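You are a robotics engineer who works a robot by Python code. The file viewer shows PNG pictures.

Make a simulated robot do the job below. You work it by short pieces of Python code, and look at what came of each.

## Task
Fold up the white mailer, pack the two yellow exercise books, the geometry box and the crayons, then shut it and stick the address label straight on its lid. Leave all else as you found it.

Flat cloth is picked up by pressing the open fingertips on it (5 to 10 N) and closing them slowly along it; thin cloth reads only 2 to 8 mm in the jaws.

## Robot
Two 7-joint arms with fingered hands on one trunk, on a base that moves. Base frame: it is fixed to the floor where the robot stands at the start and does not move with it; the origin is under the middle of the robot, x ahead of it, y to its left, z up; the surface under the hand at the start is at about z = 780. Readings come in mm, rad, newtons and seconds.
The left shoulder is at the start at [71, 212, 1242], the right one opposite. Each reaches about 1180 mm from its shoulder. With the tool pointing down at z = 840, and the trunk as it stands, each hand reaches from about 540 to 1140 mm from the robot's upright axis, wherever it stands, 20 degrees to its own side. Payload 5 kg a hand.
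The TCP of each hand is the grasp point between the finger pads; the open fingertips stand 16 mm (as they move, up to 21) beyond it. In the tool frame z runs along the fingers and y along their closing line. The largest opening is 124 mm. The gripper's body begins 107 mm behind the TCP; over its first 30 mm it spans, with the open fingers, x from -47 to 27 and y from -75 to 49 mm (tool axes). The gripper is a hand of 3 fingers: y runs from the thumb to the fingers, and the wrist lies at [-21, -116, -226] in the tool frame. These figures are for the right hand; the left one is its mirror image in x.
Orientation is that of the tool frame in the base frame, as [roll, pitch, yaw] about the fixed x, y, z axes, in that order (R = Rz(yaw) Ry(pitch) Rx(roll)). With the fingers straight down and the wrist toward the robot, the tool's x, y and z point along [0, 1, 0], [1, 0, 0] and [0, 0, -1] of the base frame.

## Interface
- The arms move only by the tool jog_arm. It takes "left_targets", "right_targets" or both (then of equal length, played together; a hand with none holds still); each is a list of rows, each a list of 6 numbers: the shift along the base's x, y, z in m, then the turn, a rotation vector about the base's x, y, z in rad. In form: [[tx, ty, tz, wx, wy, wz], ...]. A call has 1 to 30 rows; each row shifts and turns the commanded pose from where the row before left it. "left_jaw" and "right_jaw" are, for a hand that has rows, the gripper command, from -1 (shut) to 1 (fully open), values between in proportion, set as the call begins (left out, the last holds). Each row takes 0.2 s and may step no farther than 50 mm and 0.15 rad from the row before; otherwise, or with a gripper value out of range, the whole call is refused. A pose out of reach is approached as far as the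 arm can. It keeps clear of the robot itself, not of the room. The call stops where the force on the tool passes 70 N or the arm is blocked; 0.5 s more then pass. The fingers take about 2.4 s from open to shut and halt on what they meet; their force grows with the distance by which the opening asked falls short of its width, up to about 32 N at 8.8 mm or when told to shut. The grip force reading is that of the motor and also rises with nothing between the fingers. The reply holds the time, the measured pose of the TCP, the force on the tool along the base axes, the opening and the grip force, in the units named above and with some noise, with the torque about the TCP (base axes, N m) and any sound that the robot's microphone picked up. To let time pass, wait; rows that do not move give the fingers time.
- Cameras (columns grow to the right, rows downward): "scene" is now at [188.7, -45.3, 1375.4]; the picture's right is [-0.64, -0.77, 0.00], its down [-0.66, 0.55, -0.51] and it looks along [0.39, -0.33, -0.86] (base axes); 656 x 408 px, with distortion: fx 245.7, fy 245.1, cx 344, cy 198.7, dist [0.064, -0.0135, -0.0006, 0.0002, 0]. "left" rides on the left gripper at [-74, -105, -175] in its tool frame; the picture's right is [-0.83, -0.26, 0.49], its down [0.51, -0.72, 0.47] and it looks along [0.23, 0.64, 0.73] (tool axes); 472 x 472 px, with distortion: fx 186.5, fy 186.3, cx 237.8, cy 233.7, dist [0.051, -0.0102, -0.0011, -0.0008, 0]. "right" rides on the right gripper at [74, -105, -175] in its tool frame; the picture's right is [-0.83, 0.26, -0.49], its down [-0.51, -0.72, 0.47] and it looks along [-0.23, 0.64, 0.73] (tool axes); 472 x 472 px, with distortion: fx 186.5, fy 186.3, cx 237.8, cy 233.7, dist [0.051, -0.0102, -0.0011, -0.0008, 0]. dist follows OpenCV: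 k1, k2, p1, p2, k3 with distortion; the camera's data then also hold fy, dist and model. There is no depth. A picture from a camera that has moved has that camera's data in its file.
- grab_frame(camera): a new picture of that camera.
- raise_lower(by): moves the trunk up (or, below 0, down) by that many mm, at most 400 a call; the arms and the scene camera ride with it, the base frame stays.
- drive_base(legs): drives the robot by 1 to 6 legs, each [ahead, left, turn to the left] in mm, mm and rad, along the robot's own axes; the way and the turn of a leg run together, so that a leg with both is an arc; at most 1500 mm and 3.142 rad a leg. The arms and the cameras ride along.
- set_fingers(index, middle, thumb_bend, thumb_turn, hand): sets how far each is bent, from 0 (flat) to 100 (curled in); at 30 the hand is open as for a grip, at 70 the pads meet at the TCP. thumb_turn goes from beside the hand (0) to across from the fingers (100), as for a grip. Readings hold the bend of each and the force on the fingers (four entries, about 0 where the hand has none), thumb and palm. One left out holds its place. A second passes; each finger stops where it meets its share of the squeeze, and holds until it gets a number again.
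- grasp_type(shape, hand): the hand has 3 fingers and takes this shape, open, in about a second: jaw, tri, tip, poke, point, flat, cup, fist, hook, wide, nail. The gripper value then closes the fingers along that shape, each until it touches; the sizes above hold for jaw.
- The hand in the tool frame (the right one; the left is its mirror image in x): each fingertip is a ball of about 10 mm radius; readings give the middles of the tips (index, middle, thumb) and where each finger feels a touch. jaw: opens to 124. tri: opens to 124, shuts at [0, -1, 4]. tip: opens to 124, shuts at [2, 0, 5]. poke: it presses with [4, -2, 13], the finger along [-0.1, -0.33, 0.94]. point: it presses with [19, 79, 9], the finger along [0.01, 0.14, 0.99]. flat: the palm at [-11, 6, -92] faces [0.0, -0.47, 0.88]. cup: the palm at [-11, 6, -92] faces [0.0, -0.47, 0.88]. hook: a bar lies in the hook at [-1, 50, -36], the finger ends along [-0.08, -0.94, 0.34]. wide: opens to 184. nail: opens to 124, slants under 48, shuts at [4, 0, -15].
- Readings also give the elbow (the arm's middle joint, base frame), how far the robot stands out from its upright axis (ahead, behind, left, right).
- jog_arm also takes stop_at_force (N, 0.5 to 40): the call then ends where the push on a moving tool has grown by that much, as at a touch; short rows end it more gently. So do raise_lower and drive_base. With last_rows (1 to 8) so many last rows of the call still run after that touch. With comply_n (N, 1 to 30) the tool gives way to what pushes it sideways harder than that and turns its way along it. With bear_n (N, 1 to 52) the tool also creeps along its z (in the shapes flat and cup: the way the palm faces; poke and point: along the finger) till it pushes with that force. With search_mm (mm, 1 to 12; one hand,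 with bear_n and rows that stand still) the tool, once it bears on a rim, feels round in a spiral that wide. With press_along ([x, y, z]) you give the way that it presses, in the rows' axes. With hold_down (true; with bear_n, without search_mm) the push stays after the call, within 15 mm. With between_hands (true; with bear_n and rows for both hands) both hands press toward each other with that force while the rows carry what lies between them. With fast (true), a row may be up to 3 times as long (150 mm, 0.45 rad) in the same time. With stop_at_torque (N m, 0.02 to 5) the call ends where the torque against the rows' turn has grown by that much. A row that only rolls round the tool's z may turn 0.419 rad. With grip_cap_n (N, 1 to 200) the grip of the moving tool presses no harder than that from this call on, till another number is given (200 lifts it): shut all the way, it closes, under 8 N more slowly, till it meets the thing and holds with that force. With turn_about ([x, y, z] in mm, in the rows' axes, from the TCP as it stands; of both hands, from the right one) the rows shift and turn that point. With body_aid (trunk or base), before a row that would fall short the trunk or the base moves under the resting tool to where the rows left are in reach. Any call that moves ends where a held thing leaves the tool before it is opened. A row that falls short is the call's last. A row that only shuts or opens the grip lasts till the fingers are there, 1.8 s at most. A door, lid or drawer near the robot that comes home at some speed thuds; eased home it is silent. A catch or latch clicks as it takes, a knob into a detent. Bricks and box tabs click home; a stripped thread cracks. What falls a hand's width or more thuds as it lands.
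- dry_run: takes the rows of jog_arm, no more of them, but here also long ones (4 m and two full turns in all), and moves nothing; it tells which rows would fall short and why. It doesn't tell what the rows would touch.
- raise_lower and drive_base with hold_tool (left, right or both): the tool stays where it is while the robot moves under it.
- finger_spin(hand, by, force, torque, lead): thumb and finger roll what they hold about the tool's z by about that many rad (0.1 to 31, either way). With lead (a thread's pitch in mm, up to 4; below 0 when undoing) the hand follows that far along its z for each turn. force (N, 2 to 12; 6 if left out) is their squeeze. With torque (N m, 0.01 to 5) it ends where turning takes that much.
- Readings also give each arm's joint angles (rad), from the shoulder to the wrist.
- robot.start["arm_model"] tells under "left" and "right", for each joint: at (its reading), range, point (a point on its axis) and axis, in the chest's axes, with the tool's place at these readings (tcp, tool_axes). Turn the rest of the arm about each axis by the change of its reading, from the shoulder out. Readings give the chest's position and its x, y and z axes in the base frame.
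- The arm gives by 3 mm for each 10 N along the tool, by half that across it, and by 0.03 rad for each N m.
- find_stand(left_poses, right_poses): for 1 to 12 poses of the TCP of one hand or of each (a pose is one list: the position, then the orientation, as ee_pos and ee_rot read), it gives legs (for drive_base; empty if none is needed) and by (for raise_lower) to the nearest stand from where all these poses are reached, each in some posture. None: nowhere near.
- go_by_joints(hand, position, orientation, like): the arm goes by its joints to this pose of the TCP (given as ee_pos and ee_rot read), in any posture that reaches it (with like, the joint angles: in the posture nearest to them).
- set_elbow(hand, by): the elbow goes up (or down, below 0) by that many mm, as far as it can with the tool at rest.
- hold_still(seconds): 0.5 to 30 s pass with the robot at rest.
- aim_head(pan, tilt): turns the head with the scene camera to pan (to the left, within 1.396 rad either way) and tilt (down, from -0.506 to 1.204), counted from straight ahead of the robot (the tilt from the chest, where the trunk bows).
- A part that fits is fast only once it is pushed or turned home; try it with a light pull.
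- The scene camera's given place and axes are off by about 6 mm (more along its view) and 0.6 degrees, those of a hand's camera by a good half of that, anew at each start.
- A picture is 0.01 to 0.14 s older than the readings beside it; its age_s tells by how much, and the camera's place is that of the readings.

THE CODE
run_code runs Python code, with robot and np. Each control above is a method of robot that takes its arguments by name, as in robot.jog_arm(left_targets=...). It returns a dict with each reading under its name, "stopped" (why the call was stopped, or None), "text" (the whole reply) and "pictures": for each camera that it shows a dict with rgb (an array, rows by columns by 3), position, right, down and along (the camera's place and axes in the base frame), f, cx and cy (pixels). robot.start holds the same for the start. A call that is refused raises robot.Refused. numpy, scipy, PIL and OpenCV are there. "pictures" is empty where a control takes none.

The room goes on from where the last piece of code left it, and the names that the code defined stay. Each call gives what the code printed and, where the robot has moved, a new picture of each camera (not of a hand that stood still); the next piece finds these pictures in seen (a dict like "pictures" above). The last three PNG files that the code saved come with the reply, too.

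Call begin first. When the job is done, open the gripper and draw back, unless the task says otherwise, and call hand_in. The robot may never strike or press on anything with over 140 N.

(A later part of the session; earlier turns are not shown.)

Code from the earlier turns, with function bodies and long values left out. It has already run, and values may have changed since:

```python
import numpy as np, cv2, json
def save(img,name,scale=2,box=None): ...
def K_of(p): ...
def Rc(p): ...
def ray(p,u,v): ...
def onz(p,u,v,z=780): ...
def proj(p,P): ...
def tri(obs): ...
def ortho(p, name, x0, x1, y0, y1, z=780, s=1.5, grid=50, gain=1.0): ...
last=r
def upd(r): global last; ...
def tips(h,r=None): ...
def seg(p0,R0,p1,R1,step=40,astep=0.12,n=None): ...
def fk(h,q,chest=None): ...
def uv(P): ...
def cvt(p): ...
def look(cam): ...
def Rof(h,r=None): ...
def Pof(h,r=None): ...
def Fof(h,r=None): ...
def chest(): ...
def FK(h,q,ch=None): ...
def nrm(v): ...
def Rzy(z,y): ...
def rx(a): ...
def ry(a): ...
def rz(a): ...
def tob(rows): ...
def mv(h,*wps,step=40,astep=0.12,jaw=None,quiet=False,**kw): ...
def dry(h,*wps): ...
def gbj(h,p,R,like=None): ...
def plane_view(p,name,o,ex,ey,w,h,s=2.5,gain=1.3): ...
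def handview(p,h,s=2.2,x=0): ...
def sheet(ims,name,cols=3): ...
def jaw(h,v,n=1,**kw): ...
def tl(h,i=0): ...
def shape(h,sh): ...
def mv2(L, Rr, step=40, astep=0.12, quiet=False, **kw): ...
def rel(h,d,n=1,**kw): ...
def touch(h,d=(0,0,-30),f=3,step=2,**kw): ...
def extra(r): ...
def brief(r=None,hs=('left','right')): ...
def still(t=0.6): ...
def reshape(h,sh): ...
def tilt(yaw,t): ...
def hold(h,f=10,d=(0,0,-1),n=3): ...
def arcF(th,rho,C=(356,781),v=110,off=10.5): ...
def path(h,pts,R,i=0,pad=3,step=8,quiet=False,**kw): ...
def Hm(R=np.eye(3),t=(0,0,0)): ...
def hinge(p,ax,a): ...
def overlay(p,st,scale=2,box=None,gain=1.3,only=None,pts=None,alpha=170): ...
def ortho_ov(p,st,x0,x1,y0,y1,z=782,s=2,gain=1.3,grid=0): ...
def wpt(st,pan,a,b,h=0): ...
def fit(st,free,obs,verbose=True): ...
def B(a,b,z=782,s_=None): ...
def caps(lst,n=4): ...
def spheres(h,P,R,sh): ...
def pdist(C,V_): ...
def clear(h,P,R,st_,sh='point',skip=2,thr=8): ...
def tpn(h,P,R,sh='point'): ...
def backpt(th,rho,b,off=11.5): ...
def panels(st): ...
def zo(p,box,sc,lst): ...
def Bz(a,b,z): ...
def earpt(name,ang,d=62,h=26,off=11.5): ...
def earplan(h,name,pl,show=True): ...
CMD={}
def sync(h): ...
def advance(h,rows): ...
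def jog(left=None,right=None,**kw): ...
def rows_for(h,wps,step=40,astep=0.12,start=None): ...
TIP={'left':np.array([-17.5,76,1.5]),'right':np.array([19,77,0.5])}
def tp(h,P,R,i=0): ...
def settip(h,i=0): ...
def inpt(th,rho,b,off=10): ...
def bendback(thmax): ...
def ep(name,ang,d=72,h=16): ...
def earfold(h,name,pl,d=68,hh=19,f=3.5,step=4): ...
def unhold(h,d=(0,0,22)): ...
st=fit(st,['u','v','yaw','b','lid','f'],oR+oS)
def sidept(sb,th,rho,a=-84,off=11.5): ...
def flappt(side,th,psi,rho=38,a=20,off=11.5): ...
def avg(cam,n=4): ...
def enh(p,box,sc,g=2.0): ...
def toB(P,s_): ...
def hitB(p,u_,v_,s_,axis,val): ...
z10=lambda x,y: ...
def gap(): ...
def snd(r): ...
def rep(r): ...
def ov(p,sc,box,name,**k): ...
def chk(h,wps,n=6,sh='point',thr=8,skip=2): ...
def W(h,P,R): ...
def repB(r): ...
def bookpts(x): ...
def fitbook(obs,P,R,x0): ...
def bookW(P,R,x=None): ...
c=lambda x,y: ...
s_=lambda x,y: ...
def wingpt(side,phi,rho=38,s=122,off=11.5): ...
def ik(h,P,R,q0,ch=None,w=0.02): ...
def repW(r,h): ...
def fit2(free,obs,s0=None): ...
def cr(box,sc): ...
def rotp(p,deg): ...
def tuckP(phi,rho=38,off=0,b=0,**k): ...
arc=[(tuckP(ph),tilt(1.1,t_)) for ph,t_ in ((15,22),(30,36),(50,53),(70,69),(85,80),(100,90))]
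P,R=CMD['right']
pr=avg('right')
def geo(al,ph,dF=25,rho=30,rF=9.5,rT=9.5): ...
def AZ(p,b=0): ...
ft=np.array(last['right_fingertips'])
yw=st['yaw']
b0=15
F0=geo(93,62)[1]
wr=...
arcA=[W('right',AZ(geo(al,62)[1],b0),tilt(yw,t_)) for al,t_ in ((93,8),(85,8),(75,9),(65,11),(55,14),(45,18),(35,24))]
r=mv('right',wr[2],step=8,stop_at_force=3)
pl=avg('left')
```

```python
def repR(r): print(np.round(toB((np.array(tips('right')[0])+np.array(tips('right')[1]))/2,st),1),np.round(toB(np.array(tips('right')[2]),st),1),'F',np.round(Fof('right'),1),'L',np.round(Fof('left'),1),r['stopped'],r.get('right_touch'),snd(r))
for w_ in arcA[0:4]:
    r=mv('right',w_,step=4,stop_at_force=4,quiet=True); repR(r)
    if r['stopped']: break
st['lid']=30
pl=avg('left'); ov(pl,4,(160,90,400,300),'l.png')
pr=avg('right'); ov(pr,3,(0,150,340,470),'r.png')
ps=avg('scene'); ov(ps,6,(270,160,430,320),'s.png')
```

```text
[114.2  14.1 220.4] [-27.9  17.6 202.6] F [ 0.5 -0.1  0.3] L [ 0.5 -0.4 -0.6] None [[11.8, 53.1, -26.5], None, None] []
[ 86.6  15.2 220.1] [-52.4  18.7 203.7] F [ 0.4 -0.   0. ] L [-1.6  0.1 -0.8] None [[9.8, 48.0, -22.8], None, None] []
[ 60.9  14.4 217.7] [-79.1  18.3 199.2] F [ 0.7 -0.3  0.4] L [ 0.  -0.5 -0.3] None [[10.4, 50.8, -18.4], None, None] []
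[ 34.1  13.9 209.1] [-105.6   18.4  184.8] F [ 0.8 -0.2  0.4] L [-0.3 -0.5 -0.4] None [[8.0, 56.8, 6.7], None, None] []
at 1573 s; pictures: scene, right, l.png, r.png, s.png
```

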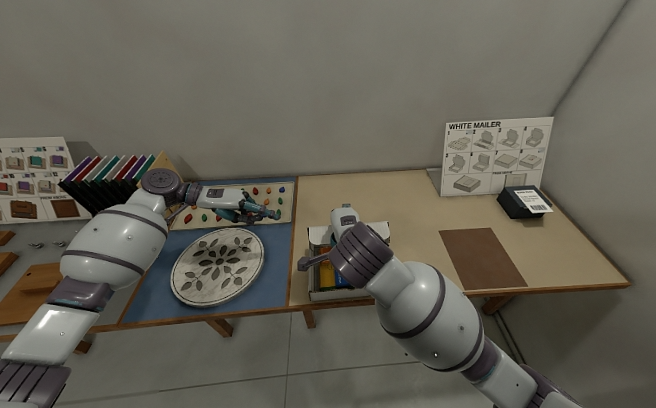

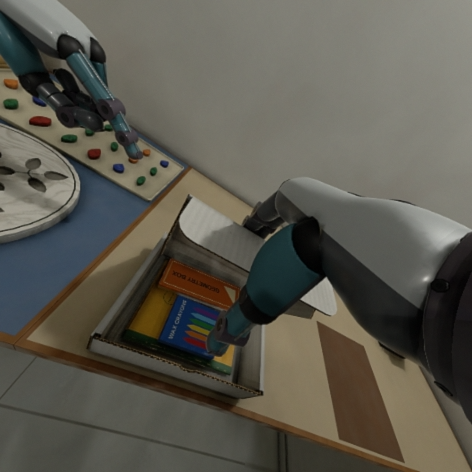

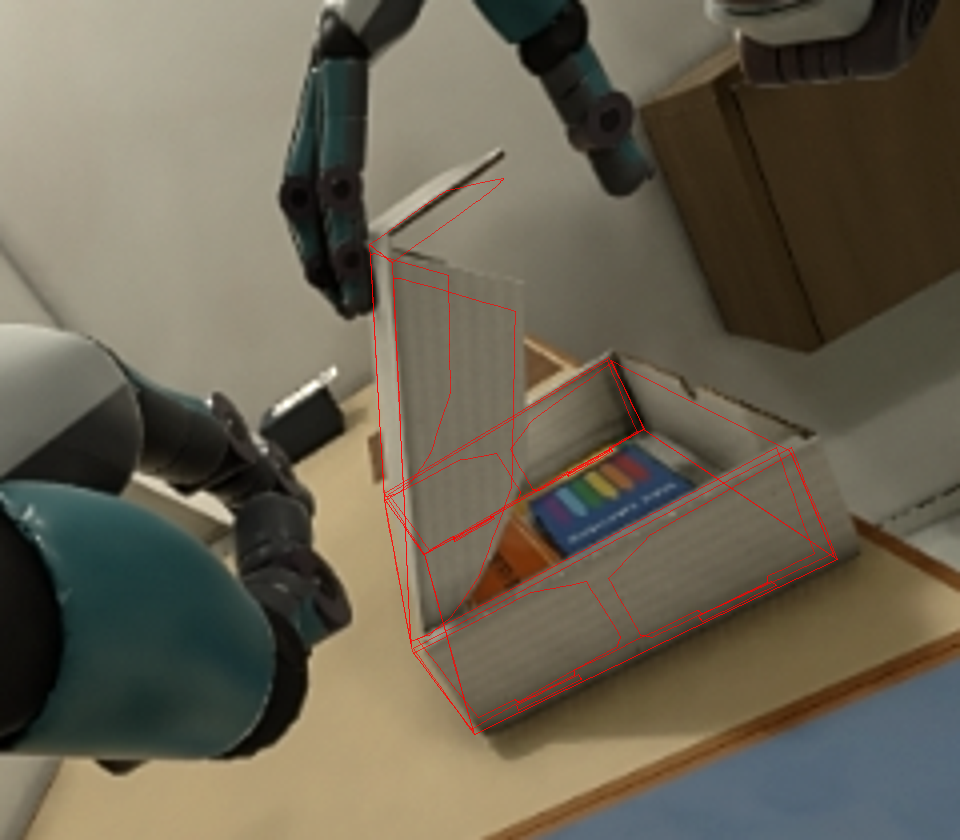

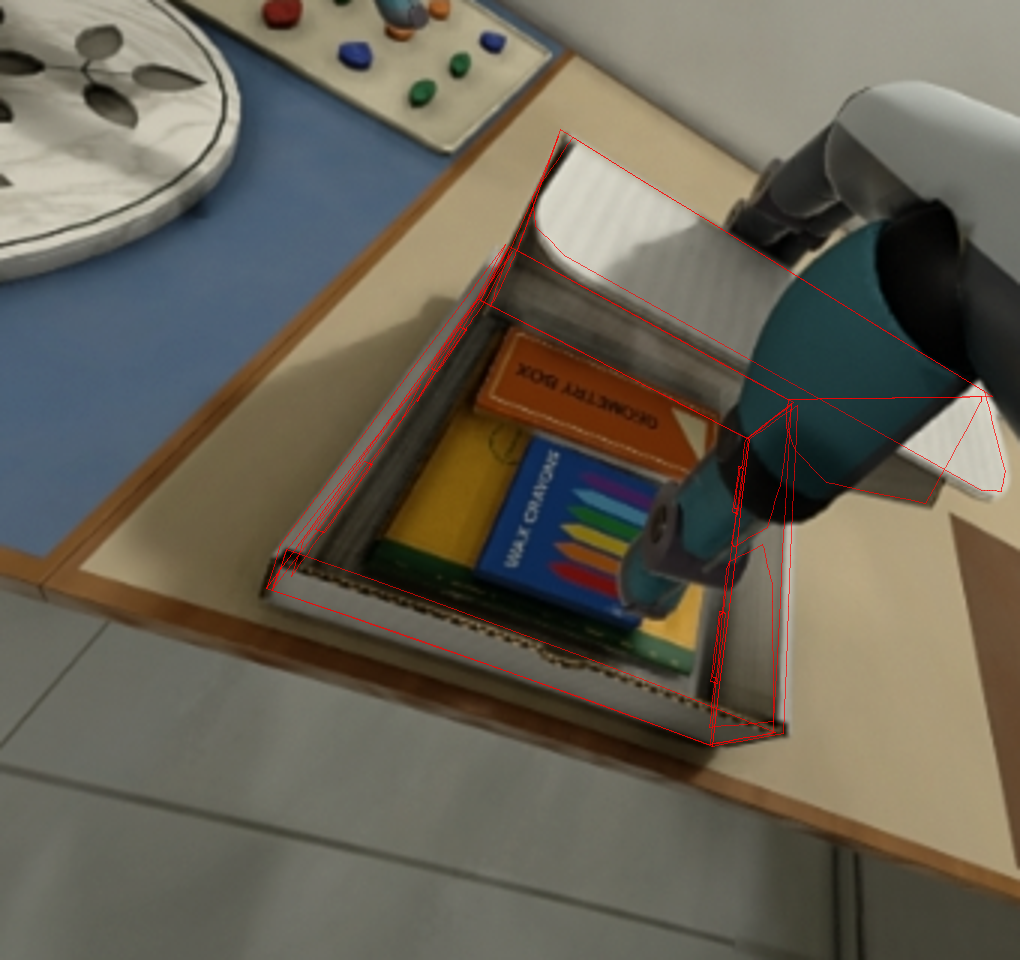

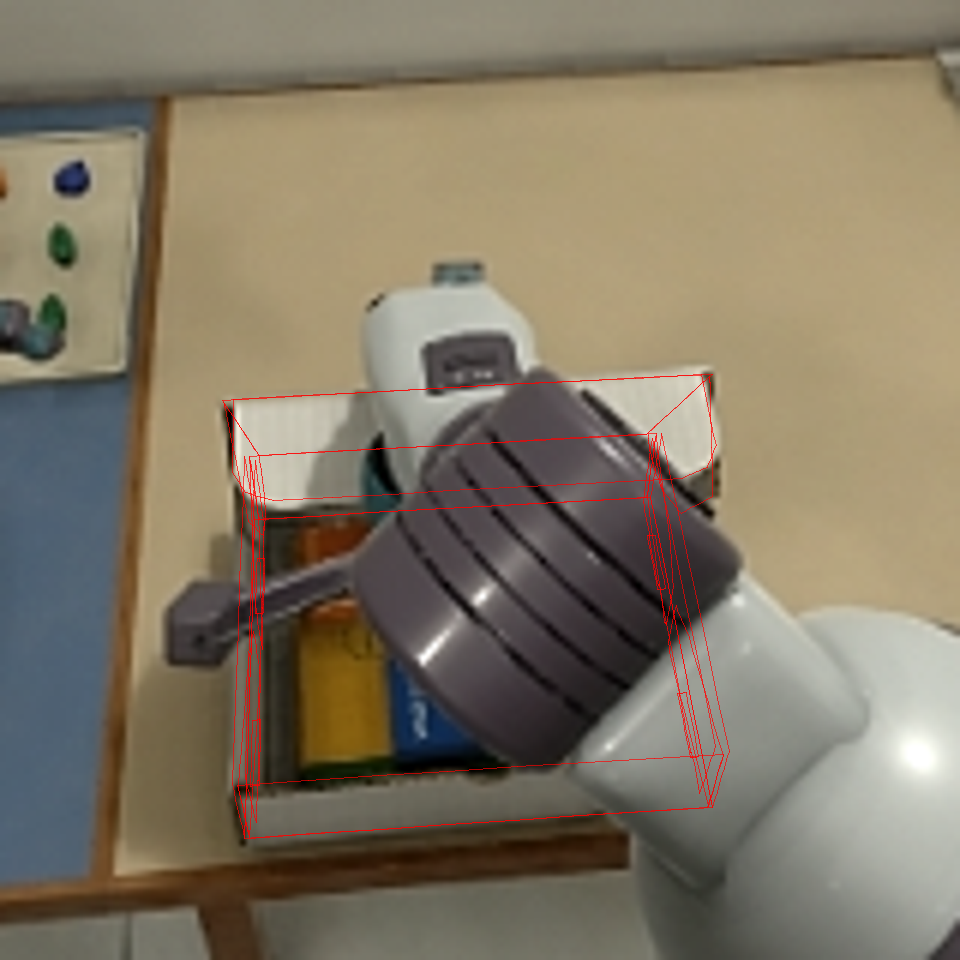

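```python
st.update(u=427.5)
for al,t_ in ((55,14),(45,18),(34,24)):
    r=mv('right',W('right',AZ(geo(al,62)[1],b0),tilt(yw,t_)),step=4,stop_at_force=4,quiet=True); repR(r)
    if r['stopped']: break
still(0.5); repR(last)
st['lid']=58
pl=avg('left'); ov(pl,4,(200,90,440,300),'l.png')
pr=avg('right'); ov(pr,3,(40,150,380,470),'r.png')
ps=avg('scene'); ov(ps,6,(270,180,430,340),'s.png')
```

```text
[  8.5  13.6 194.5] [-128.6   17.2  164.5] F [2.  0.6 0. ] L [-0.6 -0.1  0. ] None [[8.3, 55.2, 9.2], None, None] []
[-13.3  12.3 178.6] [-148.4   16.8  138.9] F [0.5 0.3 1.6] L [ 0.  -0.3 -1.2] None [[8.0, 55.6, 9.1], None, None] []
[-35.6  13.  155.8] [-163.9   16.7  102.3] F [0.6 0.1 1.6] L [-0.4 -0.5 -0.1] None [[7.6, 51.8, 12.2], None, None] []
[-35.2  12.7 155.4] [-164.3   16.8  102. ] F [1.6 0.  1.1] L [-0.4  0.4  0.4] None [[7.2, 53.8, 11.2], None, None] []
at 1583 s; pictures: scene, right, l.png, r.png, s.png
```

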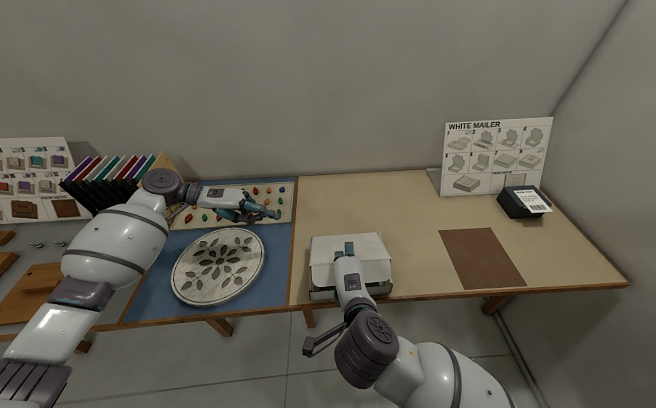

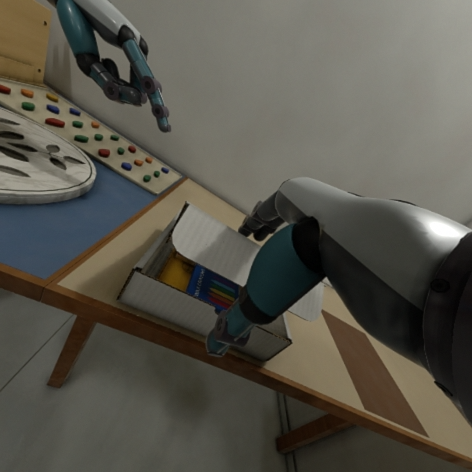

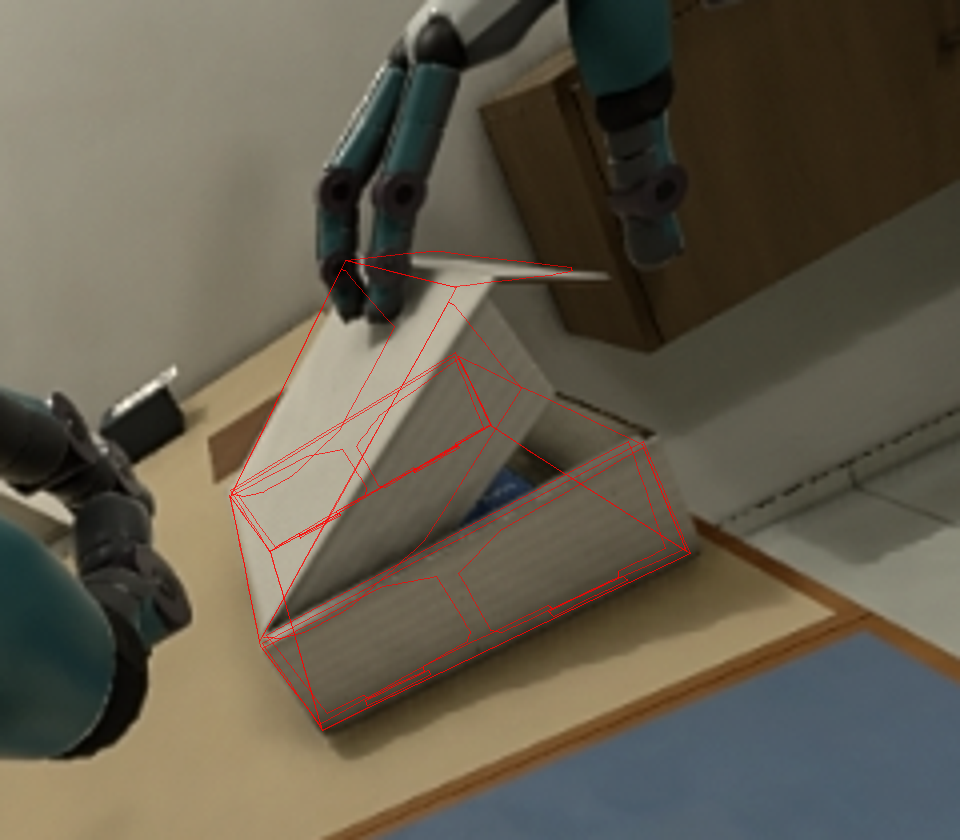

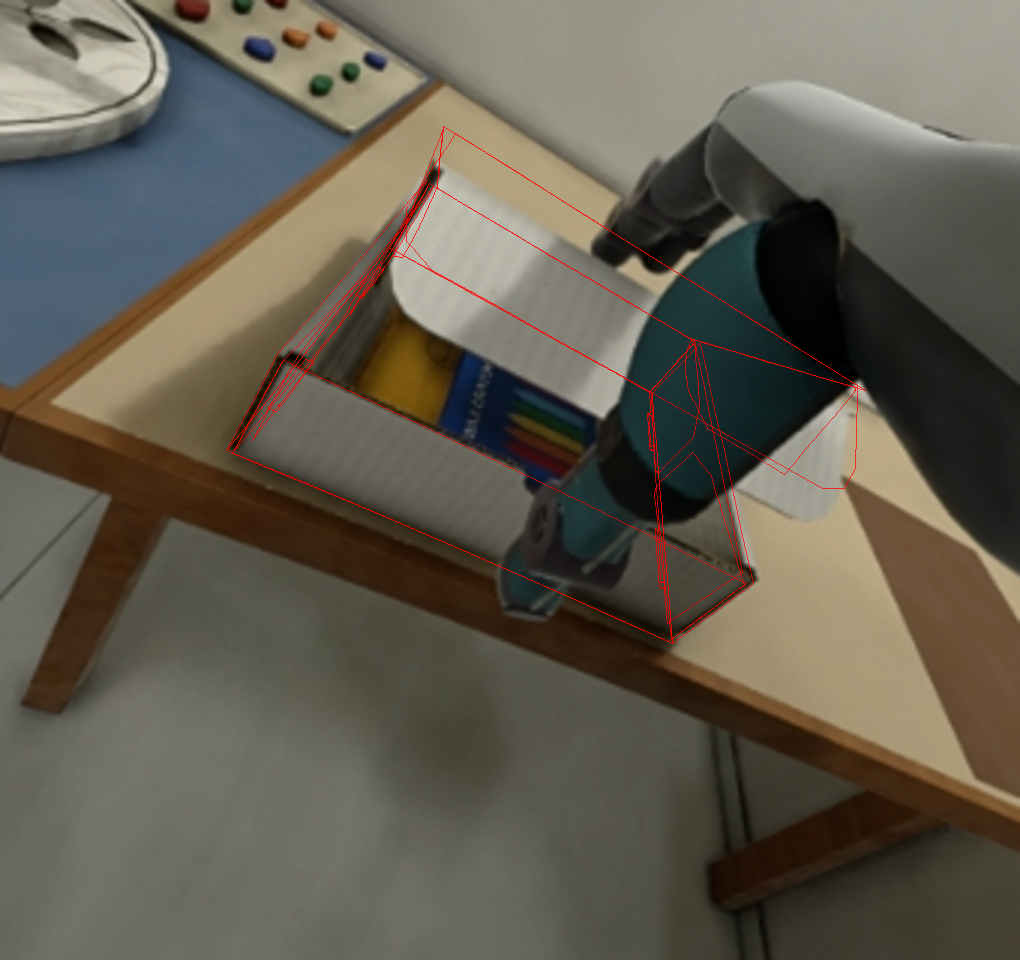

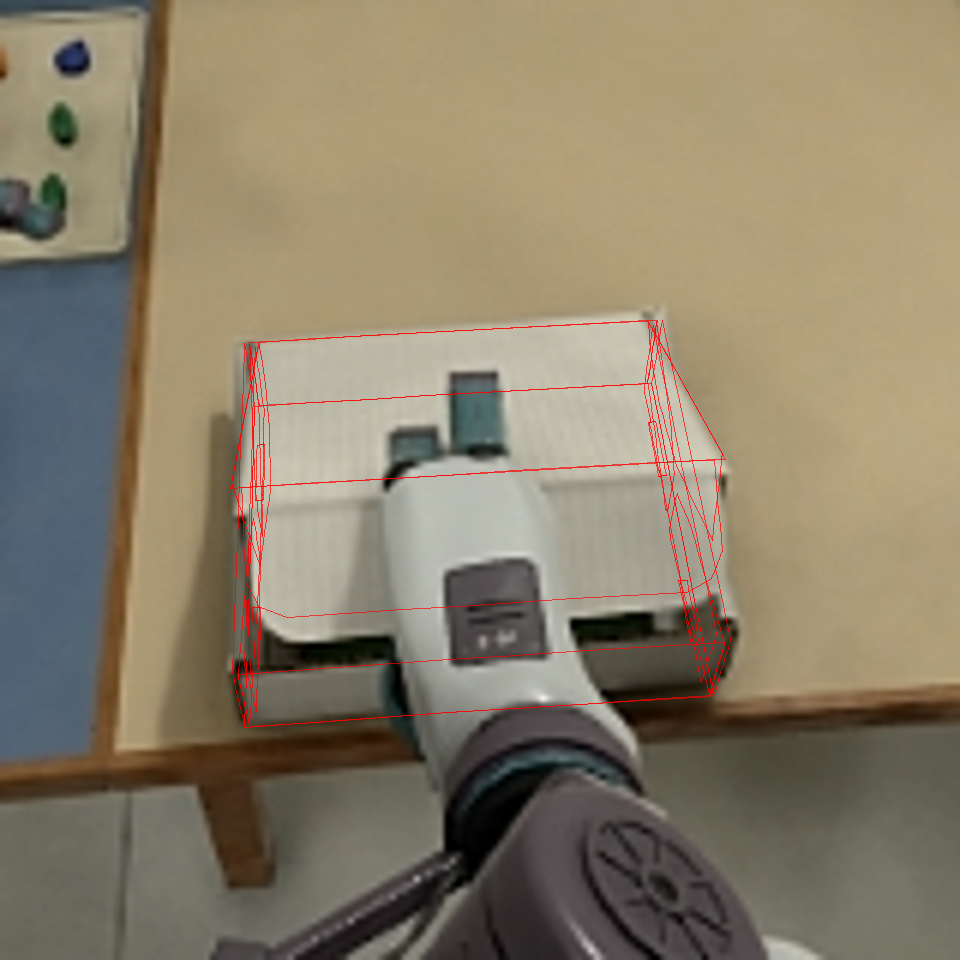

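```python
r=still(0.5)
print(st)
for h in ['left','right']:
    print(h, np.round(Pof(h),1), np.round(Fof(h),2)); print(np.round(tips(h),1))
```

```text
{'u': 427.5, 'v': 183.5, 'yaw': 1.1, 'f': 90, 'tb': 0, 'b': 88, 'lid': 58, 'efr': 93, 'efl': 92, 'ebl': 93, 'ebr': 93, 'sr': 90, 'rr': 180, 'sl': 90, 'rl': 180, 'wr': 90.5, 't': 62, 'wl': 99}
left [525.7 461.9 929.6] [-0.28 -0.88  0.1 ]
[[511.3 393.3 965.5]
 [538.2 502.2 987.1]
 [503.8 443.4 975.5]]
right [327.8 198.5 915.6] [0.41 0.06 0.8 ]
[[386.  207.1 934. ]
 [396.3 184.3 940.5]
 [261.9 197.3 884.1]]
at 1586 s; pictures: scene
```

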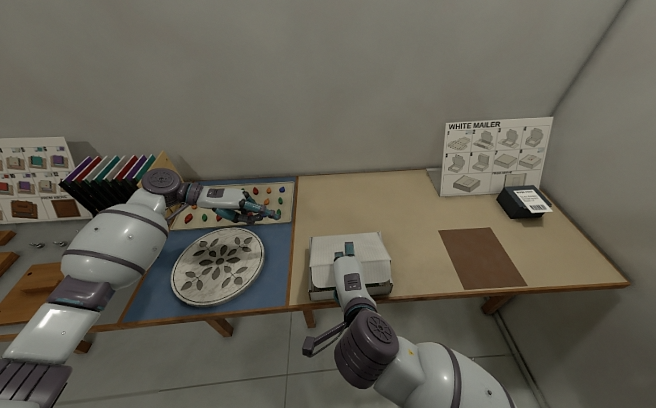

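```python
pS=avg('scene');pR=avg('right');pL=avg('left')
save(pS['rgb'],'s.png',7,(290,220,410,320))
save(pR['rgb'],'r.png',2)
save(pL['rgb'],'l.png',2)
```

```text
at 1588 s; pictures: s.png, r.png, l.png
```

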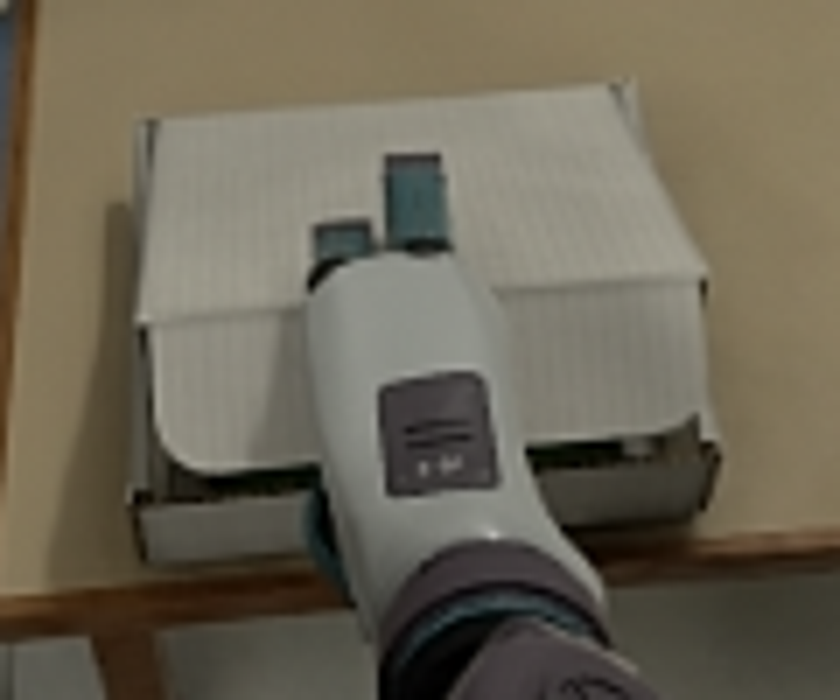

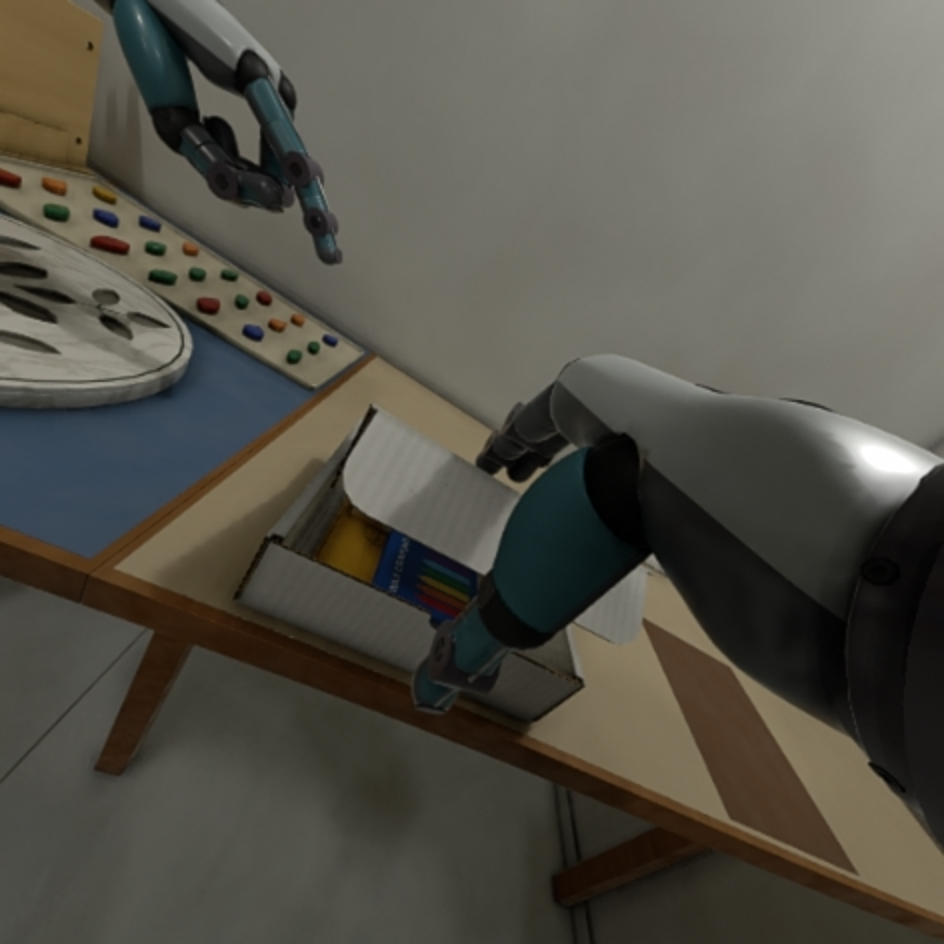

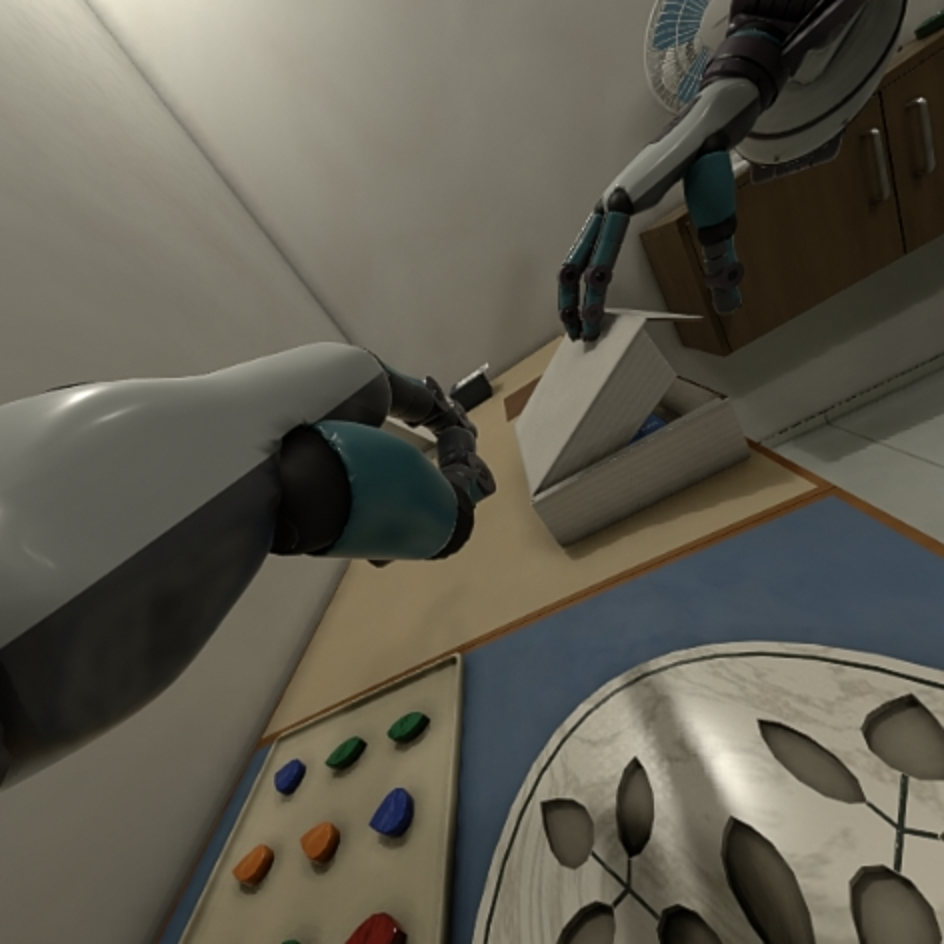

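```python
st['lid']=63
ov(pR,4,(100,180,340,380),'r.png',only=['lid','t','f','wl'])
ov(pL,6,(240,130,400,290),'l.png',only=['lid','t','f','wl','sl','b'])
ov(pS,7,(290,220,410,320),'s.png',only=['lid','t','f'])
print({k:np.round(np.array([toB(x,st) for x in v]),1).tolist() for k,v in panels(st)[0].items() if k in('lid','t','f','wl','wr')})
```

```text
{'f': [[-95.0, -117.5, 0.0], [-95.0, -117.5, 61.5], [-95.0, 117.5, 61.5], [-95.0, 117.5, 0.0]], 'lid': [[97.1, -112.0, 61.5], [-64.7, -112.0, 151.2], [-64.7, 112.0, 151.2], [97.1, 112.0, 61.5]], 'wl': [[94.5, 112.0, 62.9], [88.0, 110.4, 55.2], [74.4, 108.6, 49.2], [48.8, 106.2, 46.5], [1.8, 103.7, 54.5], [-68.2, 103.7, 93.2], [-60.8, 111.5, 145.7], [-59.4, 112.0, 148.2]], 'wr': [[94.5, -112.0, 62.9], [87.9, -111.9, 55.1], [74.2, -111.8, 49.0], [48.6, -111.7, 46.1], [1.5, -111.5, 53.9], [-68.5, -111.5, 92.7], [-60.9, -112.0, 145.6], [-59.4, -112.0, 148.2]], 't': [[-64.7, -107.0, 151.2], [-98.2, -106.0, 129.4], [-107.4, -100.0, 123.4], [-111.6, -88.0, 120.7], [-111.6, 88.0, 120.7], [-107.4, 100.0, 123.4], [-98.2, 106.0, 129.4], [-64.7, 107.0, 151.2]]}
at 1588 s; pictures: r.png, l.png, s.png
```

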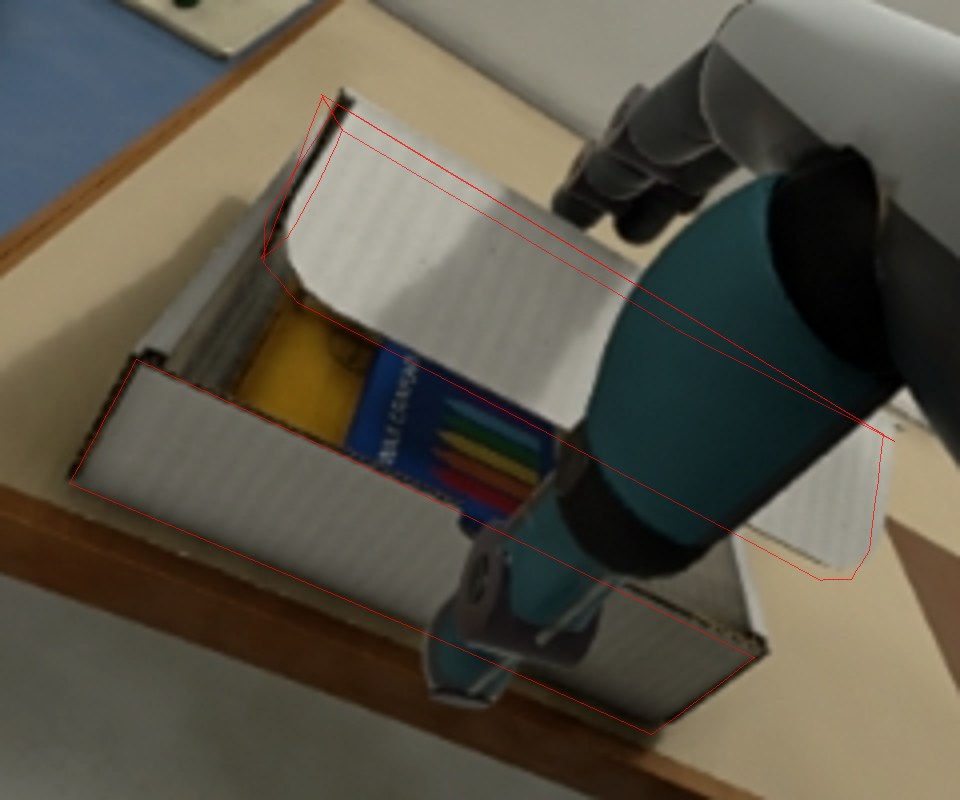

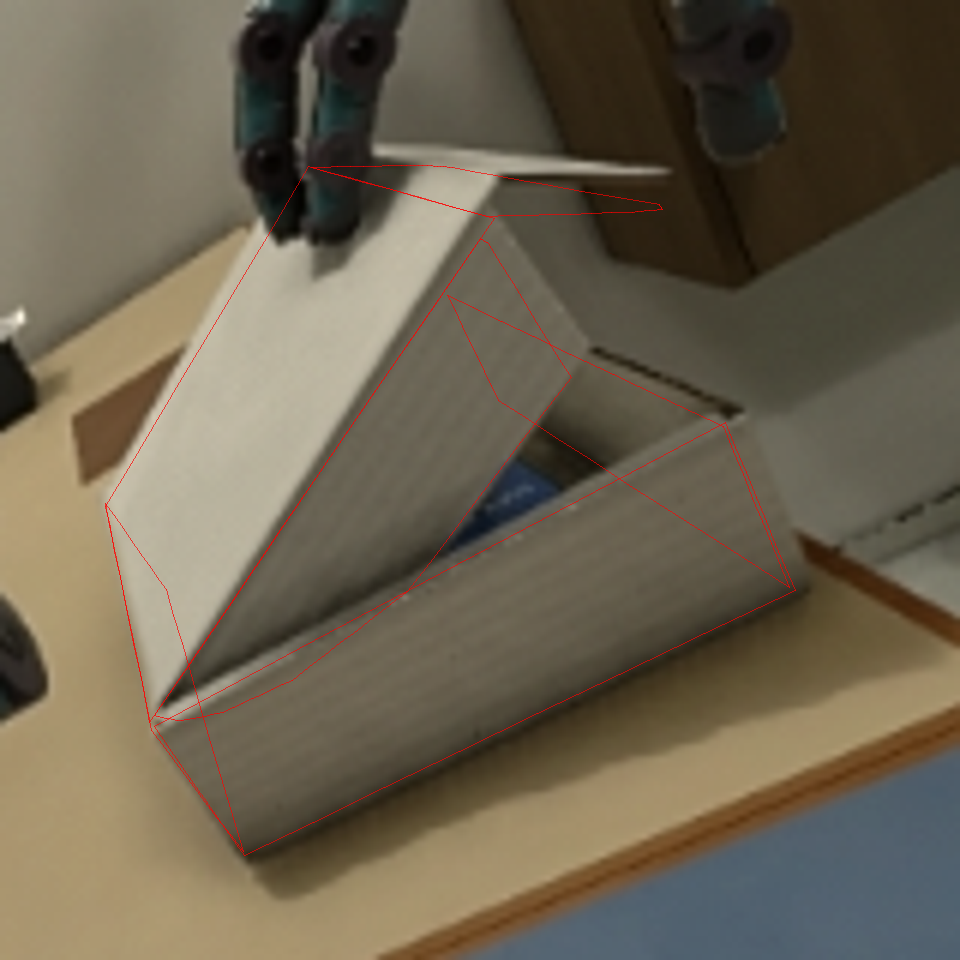

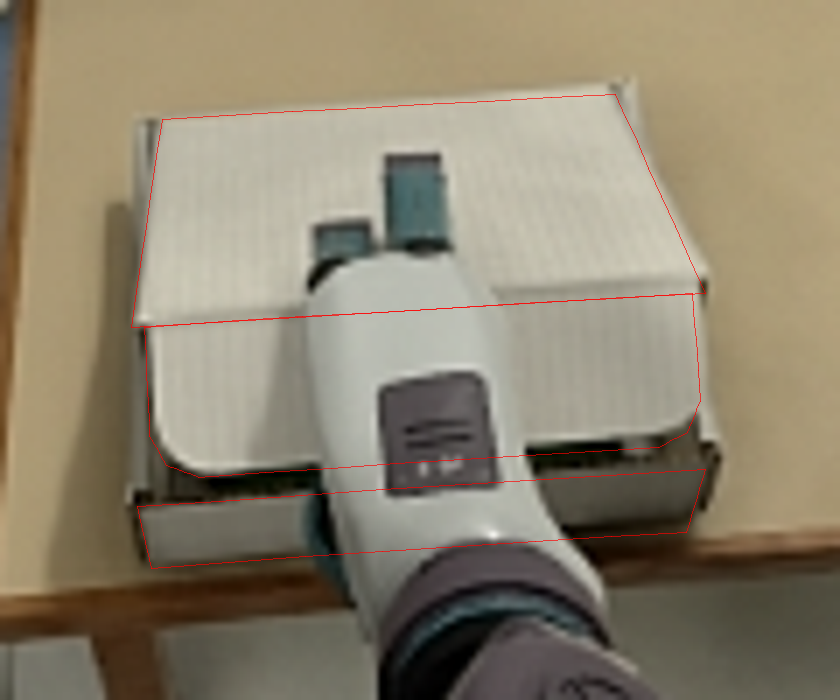

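```python
st['lid']=61
print(TIP, {k:last[k] for k in last if 'touch' in k or 'elbow' in k or 'joint' in k})
print([np.round(np.array(last['left_fingertips'][i]),1) for i in range(3)])
RL=tilt(-105,12)
for i in range(3):
    P,R=W('left',B(107,25,828),RL)
    print(np.round(toB(P+R@np.array(last['left_fingertips'][i]),st),1))
```

```text
{'left': array([-18.8,  77. ,  -0.2]), 'right': array([-3.3 , 71.5 ,  4.45])} {'left_joint angles': [0.576, 0.679, -0.321, 1.452, 1.85, -1.431, -1.354], 'left_elbow': [373.7, 626.0, 1043.0], 'right_touch': [[7.9, 54.1, 11.3], None, None], 'right_joint angles': [0.145, 0.501, -0.92, 2.384, -0.593, -1.377, 0.993], 'right_elbow': [-140.8, -155.4, 941.2]}
[array([-17.8,  76.7,   0.1]), array([ 14.3,  -8. , -69.4]), array([-22.9,  36.9, -32.3])]
[108.   24.9  45.6]
[165.8 109.5  96. ]
[115.8  70.2  69.1]
at 1588 s; pictures: none, as the robot has not moved
```

```python
sync('left');RL=tilt(-112,12)
wps=[W('left',B(135,130,965),tilt(-100,20)),W('left',B(130,22,930),RL),W('left',B(122,22,828),RL)]
chk('left',wps,thr=6); dry('left',*wps)
```

```text
every row is in reach
at 1590 s; pictures: scene
```

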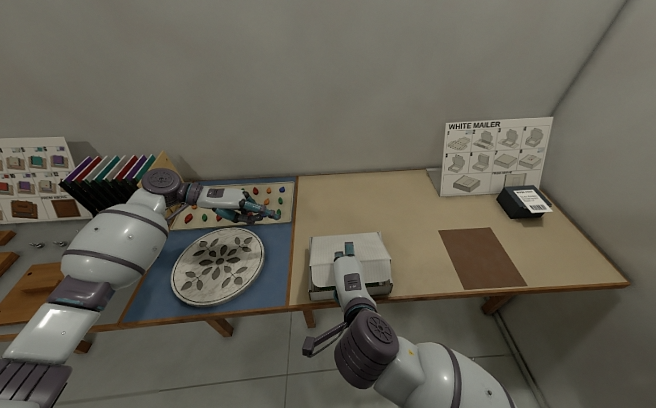

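```python
r=mv('left',*wps[:2],step=25,astep=0.08,stop_at_force=4)
if not r['stopped']:
    r=mv('left',wps[2],step=8,stop_at_force=2)
still(0.6);sync('left')
print(np.round([toB(x,st) for x in tips('left')],1),Fof('left'),Fof('right'),last['left_elbow'],last['left_joint angles'])
print(np.round([toB(x,st) for x in tips('right')],1))
pL=avg('left');save(pL['rgb'],'l.png',2)
```

```text
L P [603.3 271.1 915.8] z [-0.08 -0.19 -0.98] y [-0.36 -0.91  0.2 ] F [-0.  -0.2 -0.6] w 0.2 ff [0.0, 0.0, 0.0, 0.0] elb [ 268.  572. 1088.] q [ 1.   0.3 -0.7  1.1  1.6 -1.6 -1.5] 
    tips [[558.9, 208.0, 931.3], [624.8, 286.1, 982.1], [571.1, 252.2, 954.9]] 
L P [595. 270. 814.] z [-0.08 -0.19 -0.98] y [-0.36 -0.91  0.2 ] F [ 0.4 -0.   0.5] w 0.2 ff [0.1, 0.1, 0.0, 0.1] elb [ 258.  546. 1064.] q [ 0.9  0.3 -0.7  1.   1.5 -1.5 -1.6] 
    tips [[550.5, 207.0, 829.5], [616.5, 285.1, 880.3], [562.8, 251.1, 853.1]] 
[[123.4  21.   47.5]
 [190.8  97.8  98.3]
 [136.5  64.9  71.1]] [-0.287  0.421 -0.5  ] [ 0.918 -0.371  0.5  ] [451.1, 403.4, 1059.4] [0.927, 0.297, -0.717, 0.983, 1.52, -1.548, -1.618]
[[ -32.5   25.1  158.8]
 [ -31.9    1.5  159.3]
 [-165.3   17.1  102. ]]
at 1608 s; pictures: scene, left, l.png
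```

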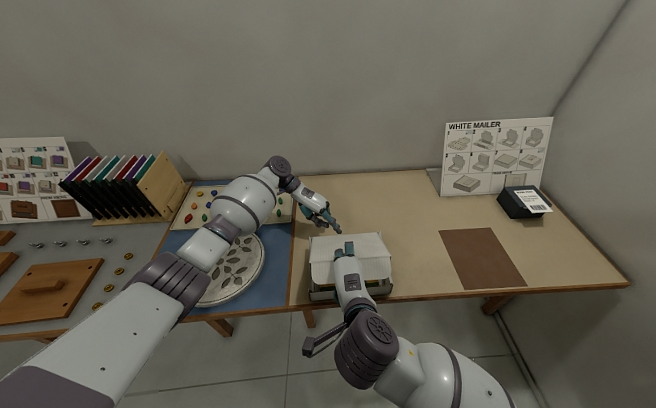

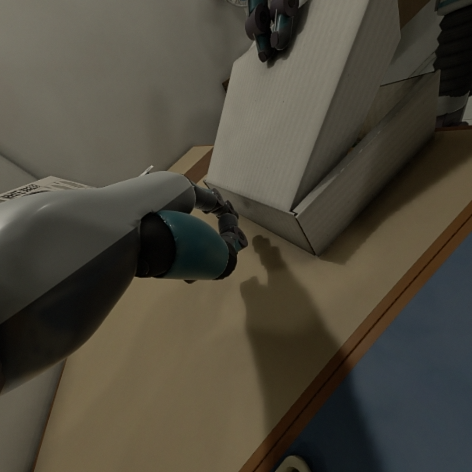

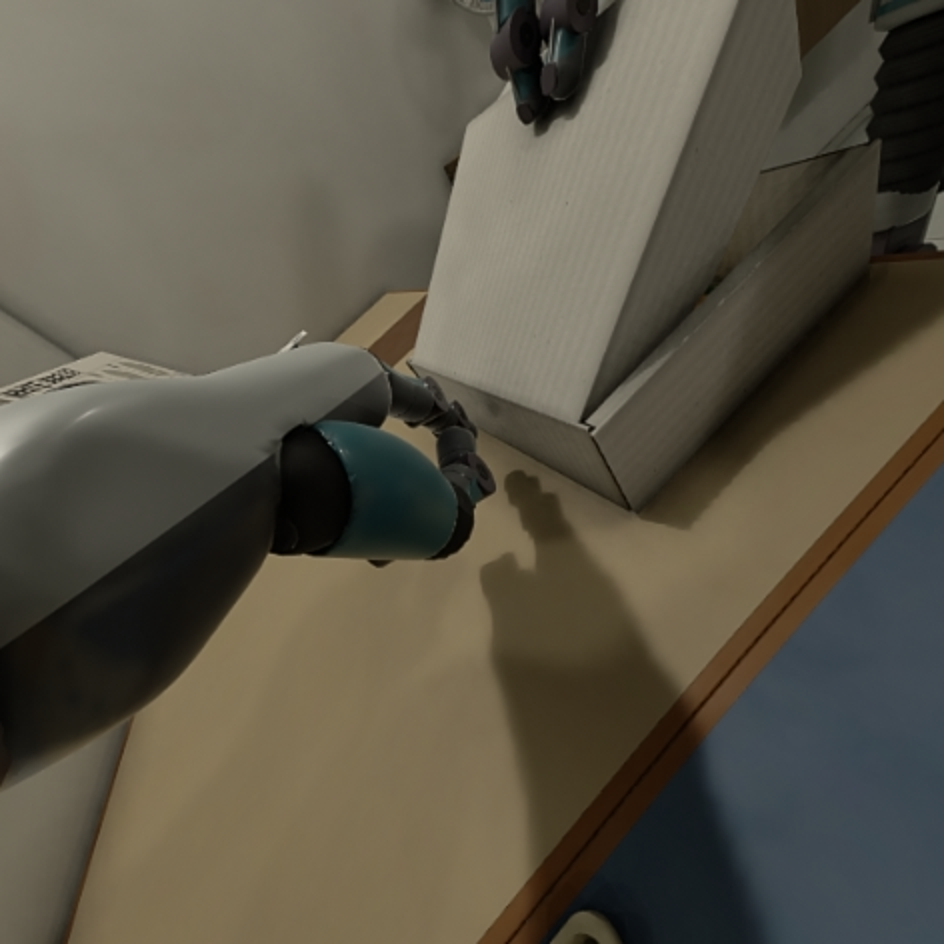

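```python
for i in range(3):
    r=still(0.5); print(r['right_fingertips'],r['right_touch'],[ (k,r[k]) for k in r if k.startswith('right') and ('bend' in k or 'finger' in k and 'tips' not in k)],np.round(Fof('right'),2))
print(r['text'])
```

```text
Traceback (most recent call last):
  File "code205", line 2, in <module>
    r=still(0.5); print(r['right_fingertips'],r['right_touch'],[ (k,r[k]) for k in r if k.startswith('right') and ('bend' in k or 'finger' in k and 'tips' not in k)],np.round(Fof('right'),2))
                                              ~^^^^^^^^^^^^^^^
KeyError: 'right_touch'
at 1610 s; pictures: scene
```

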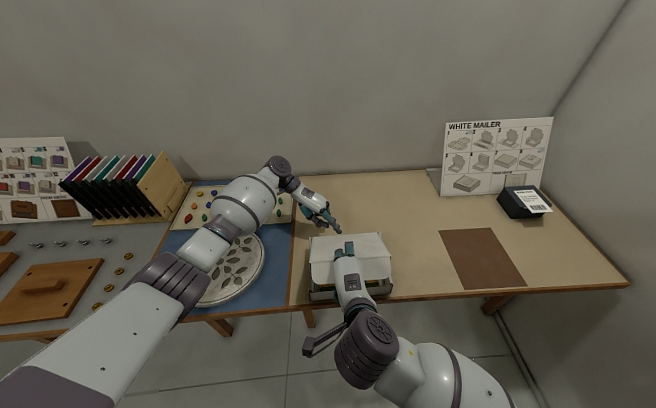

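```python
for i in range(3):
    r=still(0.5); print(r['right_fingertips'],r.get('right_touch'),np.round(Fof('right'),2))
print(r['text'])
```

```text
[[8.1, 71.4, 4.1], [-15.5, 72.2, 3.9], [0.0, -73.0, 2.0]] None [ 1.52 -0.01  0.7 ]
[[8.1, 71.4, 4.1], [-15.5, 72.2, 3.9], [0.0, -73.0, 2.0]] None [ 0.29 -0.42  0.8 ]
[[8.1, 71.4, 4.1], [-15.5, 72.2, 3.9], [0.0, -73.0, 2.0]] None [ 0.65  1.04 -0.4 ]
time: 1613.8
left_ee_pos: [653.1, 16.0, 814.0]
left_ee_rot: [2.937, 0.001, -0.783]
left_contact_force: [-0.3, 0.4, 0.1]
left_mean force: [0.15, -0.23, 0.09]
left_ft_torque: [0.0, 0.0, -0.01]
left_grip_width: 0.2
left_grasp_force: 0.0
left_shape: point
left_bend: [28.0, 100.0, 100.0, 87.0]
left_finger forces: [0.0, 0.1, 0.0, 0.0, 0.0, 0.0]
left_fingertips: [[-17.8, 76.7, 0.1], [14.3, -8.0, -69.4], [-22.9, 36.9, -32.3]]
left_joint angles: [0.927, 0.297, -0.717, 0.983, 1.52, -1.548, -1.618]
left_elbow: [451.1, 403.4, 1059.4]
right_ee_pos: [379.3, 54.7, 915.6]
right_ee_rot: [2.723, 0.001, 1.187]
right_contact_force: [1.0, 0.7, -0.4]
right_mean force: [0.49, -0.31, 0.68]
right_ft_torque: [-0.02, -0.04, -0.03]
right_grip_width: 116.3
right_grasp_force: 0.1
right_shape: jaw
right_bend: [31.0, 30.0, 33.0, 97.0]
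right_finger forces: [0.3, 0.3, 0.0, 0.0, 0.1, 0.0]
right_fingertips: [[8.1, 71.4, 4.1], [-15.5, 72.2, 3.9], [0.0, -73.0, 2.0]]
right_joint angles: [0.147, 0.501, -0.92, 2.386, -0.593, -1.379, 0.99]
right_elbow: [-140.8, -155.4, 941.2]
trunk travel left (down, up): [-556.0, 7.0]
robot x, y, heading: [-5.7, 239.2, -0.397]
stands out: [828.0, 260.0, 423.0, 507.0]
chest position: [-15.5, 243.5, 1376.4]
chest axes: [[0.911, -0.3851, -0.1473], [0.3894, 0.9211, 0.0], [0.1357, -0.0573, 0.9891]]
head pan, tilt: [-0.049, 0.799]
stops so far: 2
at 1614 s; pictures: scene
```

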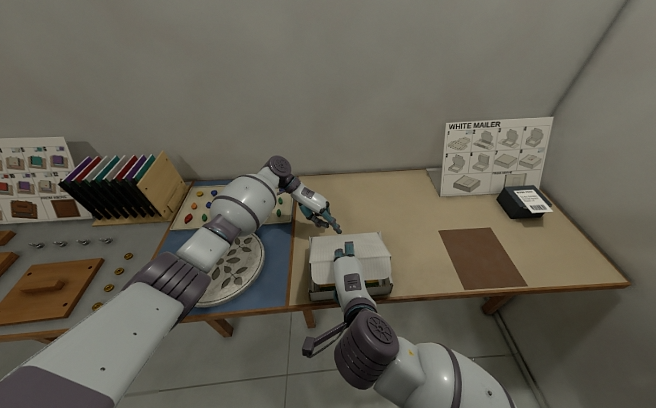

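```python
last.pop('right_touch',None)
settip('left',0);sync('left')
r=path('left',[B(108.5,22,828)],RL,step=2,pad=2,stop_at_force=1.5)
r=still(0.6);print(np.round(toB(tips('left')[0],st),1),r['left_mean force'],r['left_finger forces'],r.get('left_touch'))
for al,ph in[(31,62),(28,62),(26,62),(24,75),(22,88),(20,98),(19,101),(17,101),(15,100),(13,97)]:
    for dF,rho in[(25,30)]:
        C,F,Tm,tip=geo(al,ph,dF,rho);d=F-Tm
        print(al,ph,'C',C.round(1),'F',F.round(1),'T',Tm.round(1),'tip',tip.round(1),'dist %.1f w %.1f tilt %.1f'%(np.linalg.norm(d),np.linalg.norm(d)-20.5,np.degrees(np.arctan2(d[1],d[0]))))
```

```text
L P [579.  270.3 814. ] z [-0.08 -0.2  -0.98] y [-0.36 -0.91  0.21] F [-0.  -0.1  0.4] w 0.2 ff [0.1, 0.0, 0.0, 0.0] elb [ 244.  562. 1050.] q [ 0.9  0.3 -0.7  1.1  1.5 -1.5 -1.6] 
    tips [[534.5, 207.4, 830.0], [600.5, 285.9, 880.2], [546.8, 251.7, 853.3]] 
[107.7  21.8  48.1] [-0.07, -0.04, -0.04] [0.1, 0.0, 0.1, 0.0, 0.1, 0.0] None
31 62 C [-61.6 156.8] F [-35.3 152. ] T [-92.2 149.5] tip [-109.6  127.9] dist 57.0 w 36.5 tilt 2.6
28 62 C [-66.3 148.4] F [-39.8 145. ] T [-96.5 139.5] tip [-112.8  117. ] dist 57.0 w 36.5 tilt 5.6
26 62 C [-69.3 142.6] F [-42.6 140.2] T [-99.1 132.7] tip [-114.6  109.7] dist 57.0 w 36.5 tilt 7.6
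24 75 C [-72.  136.7] F [-45.3 135.3] T [-98.3 119.4] tip [-107.2   93.2] dist 55.3 w 34.8 tilt 16.7
22 88 C [-74.5 130.8] F [-47.8 130.2] T [-95.4 107.3] tip [-97.3  79.6] dist 52.9 w 32.4 tilt 25.8
20 98 C [-76.8 124.8] F [-50.1 125.2] T [-92.4  97.4] tip [-88.5  70. ] dist 50.6 w 30.1 tilt 33.3
19 101 C [-77.9 121.7] F [-51.2 122.6] T [-91.5  93.3] tip [-85.7  66.3] dist 49.8 w 29.3 tilt 35.9
17 101 C [-79.9 115.6] F [-53.2 117.4] T [-92.5  86.7] tip [-85.8  59.9] dist 49.8 w 29.3 tilt 37.9
15 100 C [-81.7 109.4] F [-55.1 112.1] T [-93.8  80.3] tip [-86.6  53.6] dist 50.1 w 29.6 tilt 39.4
13 97 C [-83.3 103.1] F [-56.8 106.7] T [-95.8  74.3] tip [-89.1  47.4] dist 50.8 w 30.3 tilt 39.7
at 1619 s; pictures: scene, left
```

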